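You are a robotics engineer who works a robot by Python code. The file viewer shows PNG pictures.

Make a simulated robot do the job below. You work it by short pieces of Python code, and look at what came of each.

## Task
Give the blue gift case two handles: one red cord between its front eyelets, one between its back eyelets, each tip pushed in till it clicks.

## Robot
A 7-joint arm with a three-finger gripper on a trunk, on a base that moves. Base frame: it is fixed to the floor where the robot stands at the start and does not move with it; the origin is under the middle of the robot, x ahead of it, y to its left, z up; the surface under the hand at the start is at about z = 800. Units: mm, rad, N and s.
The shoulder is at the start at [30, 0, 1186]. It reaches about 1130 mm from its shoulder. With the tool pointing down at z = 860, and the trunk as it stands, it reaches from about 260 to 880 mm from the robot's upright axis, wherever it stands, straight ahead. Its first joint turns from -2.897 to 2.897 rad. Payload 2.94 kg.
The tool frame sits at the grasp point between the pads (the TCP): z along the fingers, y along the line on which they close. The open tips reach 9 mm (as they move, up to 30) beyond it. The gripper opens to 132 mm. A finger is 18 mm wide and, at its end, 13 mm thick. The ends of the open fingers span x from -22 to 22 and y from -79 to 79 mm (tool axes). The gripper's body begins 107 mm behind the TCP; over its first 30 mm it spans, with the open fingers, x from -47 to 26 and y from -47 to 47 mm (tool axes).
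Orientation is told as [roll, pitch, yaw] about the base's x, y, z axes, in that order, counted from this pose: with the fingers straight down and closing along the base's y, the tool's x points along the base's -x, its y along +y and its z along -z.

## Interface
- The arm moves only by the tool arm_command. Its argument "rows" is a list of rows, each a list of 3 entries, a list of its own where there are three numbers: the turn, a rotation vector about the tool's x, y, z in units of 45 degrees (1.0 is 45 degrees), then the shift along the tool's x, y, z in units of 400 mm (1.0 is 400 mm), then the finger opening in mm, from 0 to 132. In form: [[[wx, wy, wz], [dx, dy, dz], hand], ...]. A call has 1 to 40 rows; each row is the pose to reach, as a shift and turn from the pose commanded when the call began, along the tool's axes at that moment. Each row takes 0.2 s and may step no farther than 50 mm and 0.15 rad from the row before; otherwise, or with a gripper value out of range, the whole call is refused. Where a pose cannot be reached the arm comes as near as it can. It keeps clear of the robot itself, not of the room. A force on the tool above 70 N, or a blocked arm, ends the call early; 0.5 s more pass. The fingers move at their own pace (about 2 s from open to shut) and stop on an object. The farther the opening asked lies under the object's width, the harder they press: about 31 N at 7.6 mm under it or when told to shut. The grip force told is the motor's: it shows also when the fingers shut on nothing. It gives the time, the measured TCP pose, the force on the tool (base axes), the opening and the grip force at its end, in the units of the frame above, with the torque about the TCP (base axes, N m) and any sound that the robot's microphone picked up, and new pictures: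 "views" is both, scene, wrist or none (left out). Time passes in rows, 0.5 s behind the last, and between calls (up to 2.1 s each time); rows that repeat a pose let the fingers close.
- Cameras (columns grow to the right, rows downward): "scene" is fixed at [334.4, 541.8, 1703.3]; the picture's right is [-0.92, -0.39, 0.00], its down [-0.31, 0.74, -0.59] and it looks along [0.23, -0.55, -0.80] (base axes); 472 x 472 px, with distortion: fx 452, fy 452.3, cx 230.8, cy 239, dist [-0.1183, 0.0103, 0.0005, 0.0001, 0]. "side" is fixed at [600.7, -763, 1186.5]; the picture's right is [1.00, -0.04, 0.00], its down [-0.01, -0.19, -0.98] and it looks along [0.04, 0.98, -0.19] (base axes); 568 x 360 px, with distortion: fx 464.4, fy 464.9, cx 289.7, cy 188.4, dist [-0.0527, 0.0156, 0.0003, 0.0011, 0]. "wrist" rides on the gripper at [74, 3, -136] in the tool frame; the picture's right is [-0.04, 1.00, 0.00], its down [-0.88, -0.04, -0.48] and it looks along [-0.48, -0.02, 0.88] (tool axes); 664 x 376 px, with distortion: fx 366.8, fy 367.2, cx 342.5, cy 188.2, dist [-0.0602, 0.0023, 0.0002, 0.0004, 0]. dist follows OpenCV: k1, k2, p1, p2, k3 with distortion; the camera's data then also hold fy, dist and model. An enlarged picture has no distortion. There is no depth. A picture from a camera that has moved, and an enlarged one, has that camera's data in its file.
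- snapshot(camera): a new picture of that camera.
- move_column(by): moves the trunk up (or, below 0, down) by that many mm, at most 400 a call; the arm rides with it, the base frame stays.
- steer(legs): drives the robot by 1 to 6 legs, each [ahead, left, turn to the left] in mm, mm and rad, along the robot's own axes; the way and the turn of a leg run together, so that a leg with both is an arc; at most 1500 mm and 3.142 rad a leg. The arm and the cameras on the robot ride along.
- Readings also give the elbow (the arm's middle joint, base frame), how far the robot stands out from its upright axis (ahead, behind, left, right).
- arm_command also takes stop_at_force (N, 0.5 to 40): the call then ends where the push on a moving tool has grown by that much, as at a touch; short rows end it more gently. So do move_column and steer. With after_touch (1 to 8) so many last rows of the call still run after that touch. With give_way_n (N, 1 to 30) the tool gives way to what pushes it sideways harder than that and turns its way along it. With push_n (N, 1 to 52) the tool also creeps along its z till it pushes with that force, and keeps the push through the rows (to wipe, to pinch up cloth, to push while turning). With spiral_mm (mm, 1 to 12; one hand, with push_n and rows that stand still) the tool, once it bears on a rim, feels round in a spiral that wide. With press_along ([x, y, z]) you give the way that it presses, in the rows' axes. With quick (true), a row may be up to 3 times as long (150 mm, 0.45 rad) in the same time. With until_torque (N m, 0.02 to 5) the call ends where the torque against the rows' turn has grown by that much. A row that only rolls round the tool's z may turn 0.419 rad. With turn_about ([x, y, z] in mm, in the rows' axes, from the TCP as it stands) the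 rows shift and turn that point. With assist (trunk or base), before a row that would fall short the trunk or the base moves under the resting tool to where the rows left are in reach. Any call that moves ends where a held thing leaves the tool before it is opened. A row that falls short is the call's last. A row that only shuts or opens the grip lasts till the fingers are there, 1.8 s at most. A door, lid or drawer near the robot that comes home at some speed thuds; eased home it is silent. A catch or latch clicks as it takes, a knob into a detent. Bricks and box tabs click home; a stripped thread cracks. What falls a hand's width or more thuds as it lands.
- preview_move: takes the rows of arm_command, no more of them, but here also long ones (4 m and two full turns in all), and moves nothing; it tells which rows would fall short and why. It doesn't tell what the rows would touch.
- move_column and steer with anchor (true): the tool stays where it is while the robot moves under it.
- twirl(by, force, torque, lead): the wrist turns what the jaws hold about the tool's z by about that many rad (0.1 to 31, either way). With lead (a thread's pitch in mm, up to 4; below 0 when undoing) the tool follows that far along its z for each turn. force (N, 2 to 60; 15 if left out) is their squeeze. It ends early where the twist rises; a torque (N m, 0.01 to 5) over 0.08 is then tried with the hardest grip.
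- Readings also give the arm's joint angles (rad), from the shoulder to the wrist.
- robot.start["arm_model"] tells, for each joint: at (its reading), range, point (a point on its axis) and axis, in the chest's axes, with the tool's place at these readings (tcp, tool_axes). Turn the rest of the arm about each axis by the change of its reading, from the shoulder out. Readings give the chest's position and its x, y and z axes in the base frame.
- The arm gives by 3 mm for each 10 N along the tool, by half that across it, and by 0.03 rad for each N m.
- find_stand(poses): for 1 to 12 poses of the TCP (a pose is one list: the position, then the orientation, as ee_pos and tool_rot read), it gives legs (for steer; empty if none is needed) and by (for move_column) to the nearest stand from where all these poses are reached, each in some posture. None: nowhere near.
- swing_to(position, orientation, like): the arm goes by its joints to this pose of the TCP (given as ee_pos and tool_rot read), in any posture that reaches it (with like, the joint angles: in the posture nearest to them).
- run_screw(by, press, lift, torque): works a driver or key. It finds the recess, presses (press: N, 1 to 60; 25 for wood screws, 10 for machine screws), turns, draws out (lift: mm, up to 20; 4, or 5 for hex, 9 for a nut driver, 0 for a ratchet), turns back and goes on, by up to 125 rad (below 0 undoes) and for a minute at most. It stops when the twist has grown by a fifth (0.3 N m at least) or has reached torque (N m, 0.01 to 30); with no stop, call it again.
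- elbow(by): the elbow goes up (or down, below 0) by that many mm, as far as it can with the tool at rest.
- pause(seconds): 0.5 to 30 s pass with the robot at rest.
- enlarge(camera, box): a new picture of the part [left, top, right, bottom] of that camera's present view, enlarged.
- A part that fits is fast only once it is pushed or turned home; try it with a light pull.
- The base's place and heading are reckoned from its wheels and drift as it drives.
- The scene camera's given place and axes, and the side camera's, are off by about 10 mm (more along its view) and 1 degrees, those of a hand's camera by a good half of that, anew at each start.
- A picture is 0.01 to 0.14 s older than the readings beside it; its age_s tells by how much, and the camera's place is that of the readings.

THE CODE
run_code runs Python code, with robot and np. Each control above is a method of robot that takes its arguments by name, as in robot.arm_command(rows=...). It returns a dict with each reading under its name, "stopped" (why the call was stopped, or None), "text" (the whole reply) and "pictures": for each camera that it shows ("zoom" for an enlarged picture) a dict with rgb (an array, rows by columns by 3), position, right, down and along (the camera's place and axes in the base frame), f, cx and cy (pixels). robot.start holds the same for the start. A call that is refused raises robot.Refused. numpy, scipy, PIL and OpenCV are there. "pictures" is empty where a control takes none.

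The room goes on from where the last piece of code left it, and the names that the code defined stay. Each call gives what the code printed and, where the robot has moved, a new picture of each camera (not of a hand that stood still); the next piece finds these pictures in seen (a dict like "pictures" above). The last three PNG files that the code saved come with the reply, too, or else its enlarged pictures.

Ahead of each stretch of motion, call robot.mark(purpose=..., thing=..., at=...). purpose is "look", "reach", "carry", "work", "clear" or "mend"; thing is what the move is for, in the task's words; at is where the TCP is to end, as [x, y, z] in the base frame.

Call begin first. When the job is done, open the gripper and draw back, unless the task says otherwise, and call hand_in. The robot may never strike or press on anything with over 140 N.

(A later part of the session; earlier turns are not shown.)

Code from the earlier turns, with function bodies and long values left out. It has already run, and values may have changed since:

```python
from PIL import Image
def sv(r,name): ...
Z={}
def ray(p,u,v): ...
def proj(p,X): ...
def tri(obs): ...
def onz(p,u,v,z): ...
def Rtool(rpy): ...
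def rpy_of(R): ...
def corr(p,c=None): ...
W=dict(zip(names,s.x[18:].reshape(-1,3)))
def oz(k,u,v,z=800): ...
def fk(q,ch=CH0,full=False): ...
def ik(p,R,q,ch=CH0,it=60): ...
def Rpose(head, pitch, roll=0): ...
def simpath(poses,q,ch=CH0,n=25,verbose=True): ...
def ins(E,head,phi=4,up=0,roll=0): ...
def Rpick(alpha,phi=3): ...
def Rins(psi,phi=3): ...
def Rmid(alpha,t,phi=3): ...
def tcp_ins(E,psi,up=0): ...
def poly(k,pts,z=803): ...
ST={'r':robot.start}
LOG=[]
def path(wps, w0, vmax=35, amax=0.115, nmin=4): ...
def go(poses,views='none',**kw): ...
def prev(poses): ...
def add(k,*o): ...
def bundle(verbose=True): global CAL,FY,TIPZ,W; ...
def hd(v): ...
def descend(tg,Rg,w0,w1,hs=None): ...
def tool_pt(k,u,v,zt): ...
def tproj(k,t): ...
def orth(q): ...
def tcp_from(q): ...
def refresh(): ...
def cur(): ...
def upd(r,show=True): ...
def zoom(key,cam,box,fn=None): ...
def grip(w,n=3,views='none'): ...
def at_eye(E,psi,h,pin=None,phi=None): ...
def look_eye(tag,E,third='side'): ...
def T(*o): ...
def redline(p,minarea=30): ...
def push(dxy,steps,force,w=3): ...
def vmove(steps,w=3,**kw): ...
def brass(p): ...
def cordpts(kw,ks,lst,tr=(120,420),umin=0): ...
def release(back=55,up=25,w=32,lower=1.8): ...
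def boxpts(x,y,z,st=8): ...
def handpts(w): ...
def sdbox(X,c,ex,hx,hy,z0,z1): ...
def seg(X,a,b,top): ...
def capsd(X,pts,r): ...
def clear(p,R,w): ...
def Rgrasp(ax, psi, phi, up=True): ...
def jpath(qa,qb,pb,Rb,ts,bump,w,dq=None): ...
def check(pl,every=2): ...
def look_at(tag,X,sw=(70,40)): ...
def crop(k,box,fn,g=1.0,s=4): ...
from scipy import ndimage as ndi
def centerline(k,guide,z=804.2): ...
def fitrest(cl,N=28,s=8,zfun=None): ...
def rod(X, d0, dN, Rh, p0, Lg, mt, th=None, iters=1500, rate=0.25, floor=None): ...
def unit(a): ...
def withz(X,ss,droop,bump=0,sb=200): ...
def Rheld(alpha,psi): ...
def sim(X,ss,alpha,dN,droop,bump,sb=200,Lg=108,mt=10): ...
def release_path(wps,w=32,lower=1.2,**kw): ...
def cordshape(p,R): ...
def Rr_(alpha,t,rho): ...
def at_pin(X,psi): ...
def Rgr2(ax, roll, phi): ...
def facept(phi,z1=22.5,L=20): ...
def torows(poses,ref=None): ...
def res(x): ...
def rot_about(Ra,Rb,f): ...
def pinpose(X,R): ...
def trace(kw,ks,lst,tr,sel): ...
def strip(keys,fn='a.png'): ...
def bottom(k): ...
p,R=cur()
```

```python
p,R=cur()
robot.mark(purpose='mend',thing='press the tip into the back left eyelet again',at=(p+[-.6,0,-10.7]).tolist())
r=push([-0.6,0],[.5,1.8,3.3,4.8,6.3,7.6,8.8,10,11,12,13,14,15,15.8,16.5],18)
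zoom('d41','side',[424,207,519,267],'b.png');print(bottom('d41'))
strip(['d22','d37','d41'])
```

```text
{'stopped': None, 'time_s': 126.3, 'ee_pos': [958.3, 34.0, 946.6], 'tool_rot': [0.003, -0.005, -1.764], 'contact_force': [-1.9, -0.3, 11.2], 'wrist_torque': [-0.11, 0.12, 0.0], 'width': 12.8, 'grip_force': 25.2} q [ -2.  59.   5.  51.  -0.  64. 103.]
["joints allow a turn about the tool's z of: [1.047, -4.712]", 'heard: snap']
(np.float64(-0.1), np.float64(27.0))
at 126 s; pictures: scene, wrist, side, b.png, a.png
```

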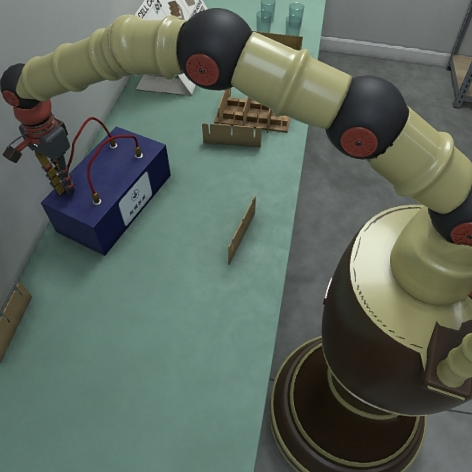

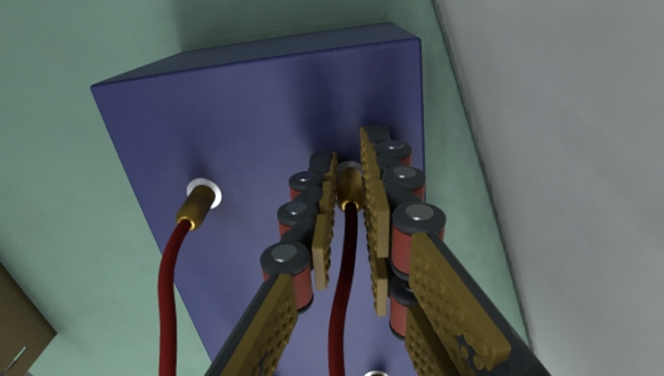

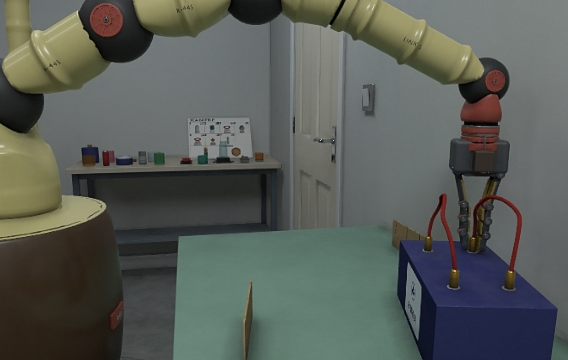

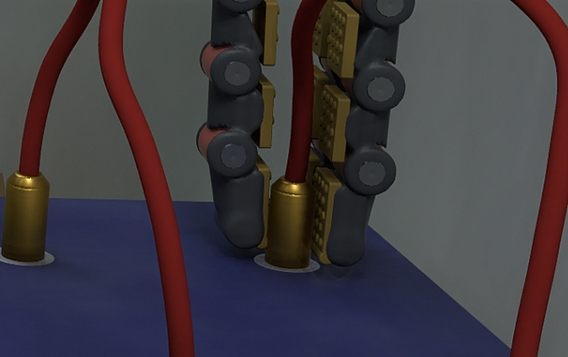

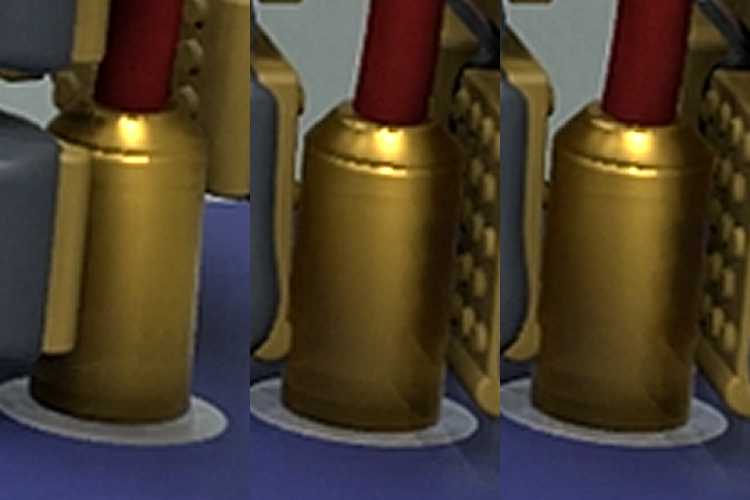

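```python
p,R=cur()
head=[(p+[0,0,2.3],R,3),(p+[0,0,4.3],R,3),(p+[0,0,4.3],R,36),(p+[0,0,4.3],R,36)]
ST['pose']=(p+[0,0,4.3],R)
tail=path([(p+[0,2,70],R,40),(p+[-12,8,150],R,46),([800,50,1150],R,110)],36,vmax=28)
ST['pose']=(p,R)
check(tail);prev(head+tail)
robot.mark(purpose='clear',thing='blue gift case with both handles',at=[800,50,1150])
r=go(head+tail)
zoom('dF3','side',[380,180,568,310],'a.png')
zoom('sF3','scene',[30,95,180,245],'b.png')
ims=[]
for k in('FL','BL','FR','BR'):
    q=dict(robot.start['pictures']['side'],cam='side');u,v=proj(corr(q),W[k]+[0,0,10])
    z=zoom('dI'+k,'side',[u-47,v-30,u+48,v+30]);q=corr(z);c0=proj(q,W[k]+[0,0,14]);s=np.linalg.norm(proj(q,W[k]+[0,0,24])-c0)/30
    im=Image.fromarray(z['rgb']).transform((250,500),Image.EXTENT,(c0[0]+.5-35*s,c0[1]+.5-70*s,c0[0]+.5+35*s,c0[1]+.5+70*s),Image.BICUBIC)
    ims.append(np.clip(np.array(im)*1.6,0,255).astype('uint8'))
Image.fromarray(np.hstack(ims)).save('c.png')
print([(l['time_s'],[x for x in l['text'].split('\n') if x.startswith('heard')]) for l in LOG if 'heard' in l['text']])
```

```text
0 [956.  34. 960.] [ -2.  60.   4.  50.  -0.  66. 104.] 0.000 {'case': (16.0, 'fing'), 'wall': (31.1, 'cam'), 'cordA': (27.8, 'fing'), 'cordB': (13.7, 'fing')}
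2 [ 956.   35. 1004.] [ -3.  58.   3.  50.  -0.  69. 104.] 0.000 {'wall': (30.9, 'cam'), 'cordA': (30.5, 'fing'), 'cordB': (16.7, 'fing')}
4 [ 953.   38. 1060.] [ -3.  56.   1.  49.  -0.  74. 104.] 0.000 {'wall': (33.6, 'cam'), 'cordB': (36.4, 'fing')}
6 [ 941.   42. 1102.] [ -3.  52.   0.  51.  -0.  76. 104.] 0.000 {'wall': (44.2, 'cam')}
8 [ 909.   45. 1128.] [ -4.  45.   2.  59.  -0.  74. 105.] 0.000 {}
10 [ 853.   48. 1145.] [ -4.  35.   5.  71.  -0.  70. 105.] 0.000 {}
12 [ 809.   50. 1150.] [ -4.  28.   7.  79.  -0.  66. 106.] 0.000 {}
13 [ 800.   50. 1150.] [ -5.  26.   7.  81.  -0.  66. 106.] 0.000 {}
18 every row is in reach
{'stopped': None, 'time_s': 131.0, 'ee_pos': [800.9, 50.7, 1144.7], 'tool_rot': [0.007, -0.003, -1.763], 'contact_force': [-0.1, -0.3, 0.1], 'wrist_torque': [-0.02, -0.02, -0.02], 'width': 109.9, 'grip_force': 0.0} q [ -4.  25.   9.  81.  -0.  65. 105.]
["joints allow a turn about the tool's z of: [1.047, -4.712]"]
[(26.2, ['heard: snap']), (43.9, ['heard: snap']), (75.3, ['heard: snap']), (101.4, ['heard: snap']), (122.2, ['heard: pop']), (126.3, ['heard: snap'])]
at 131 s; pictures: scene, wrist, side, a.png, b.png, c.png
```

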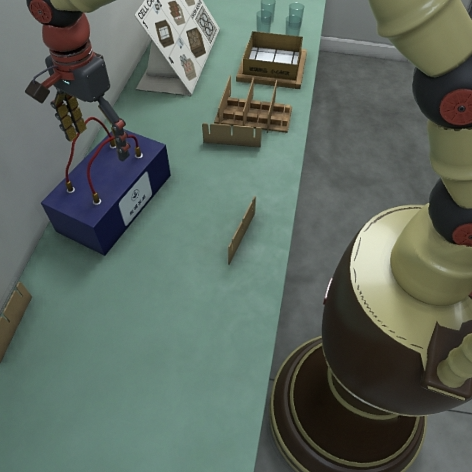

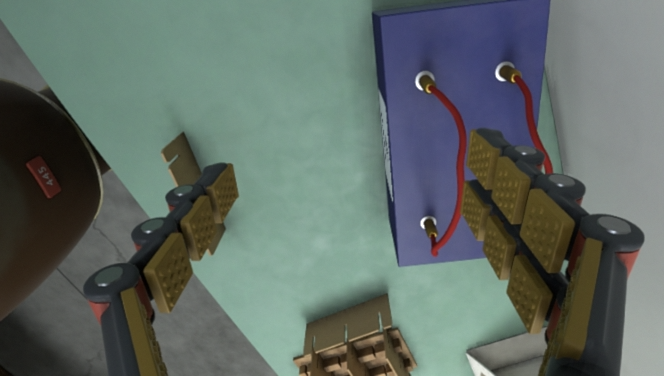

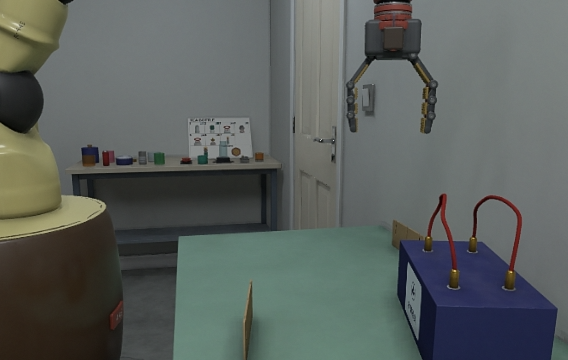

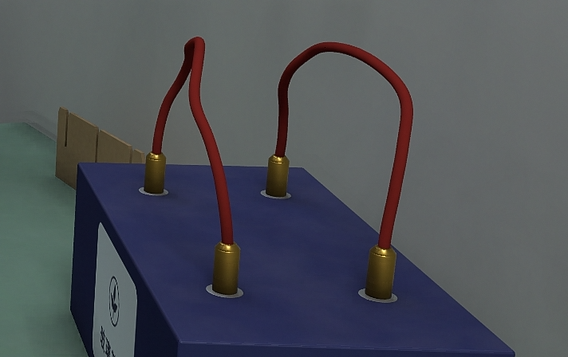

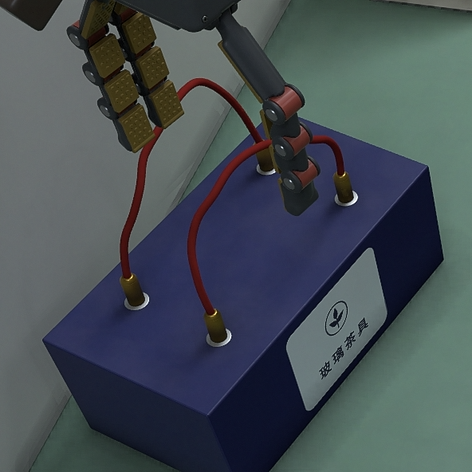

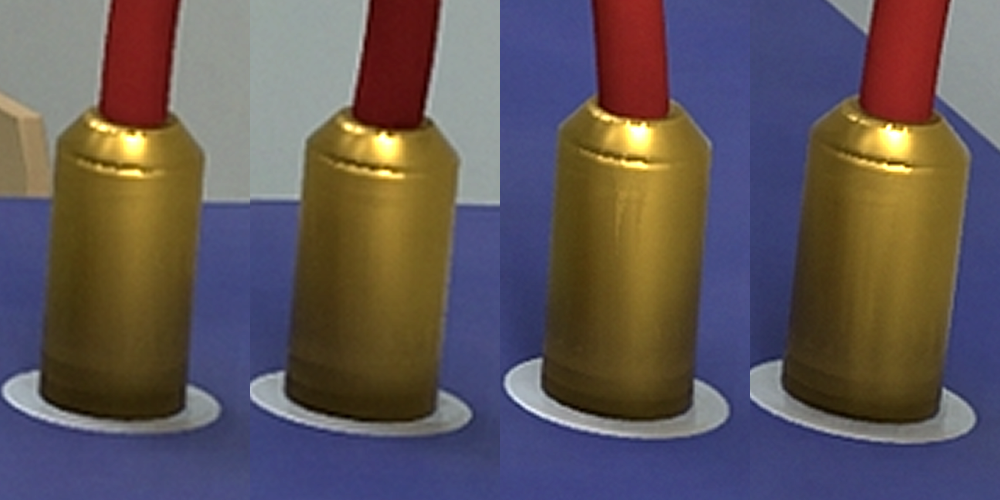

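Request:
hand_in()

```text
Handed in.
```

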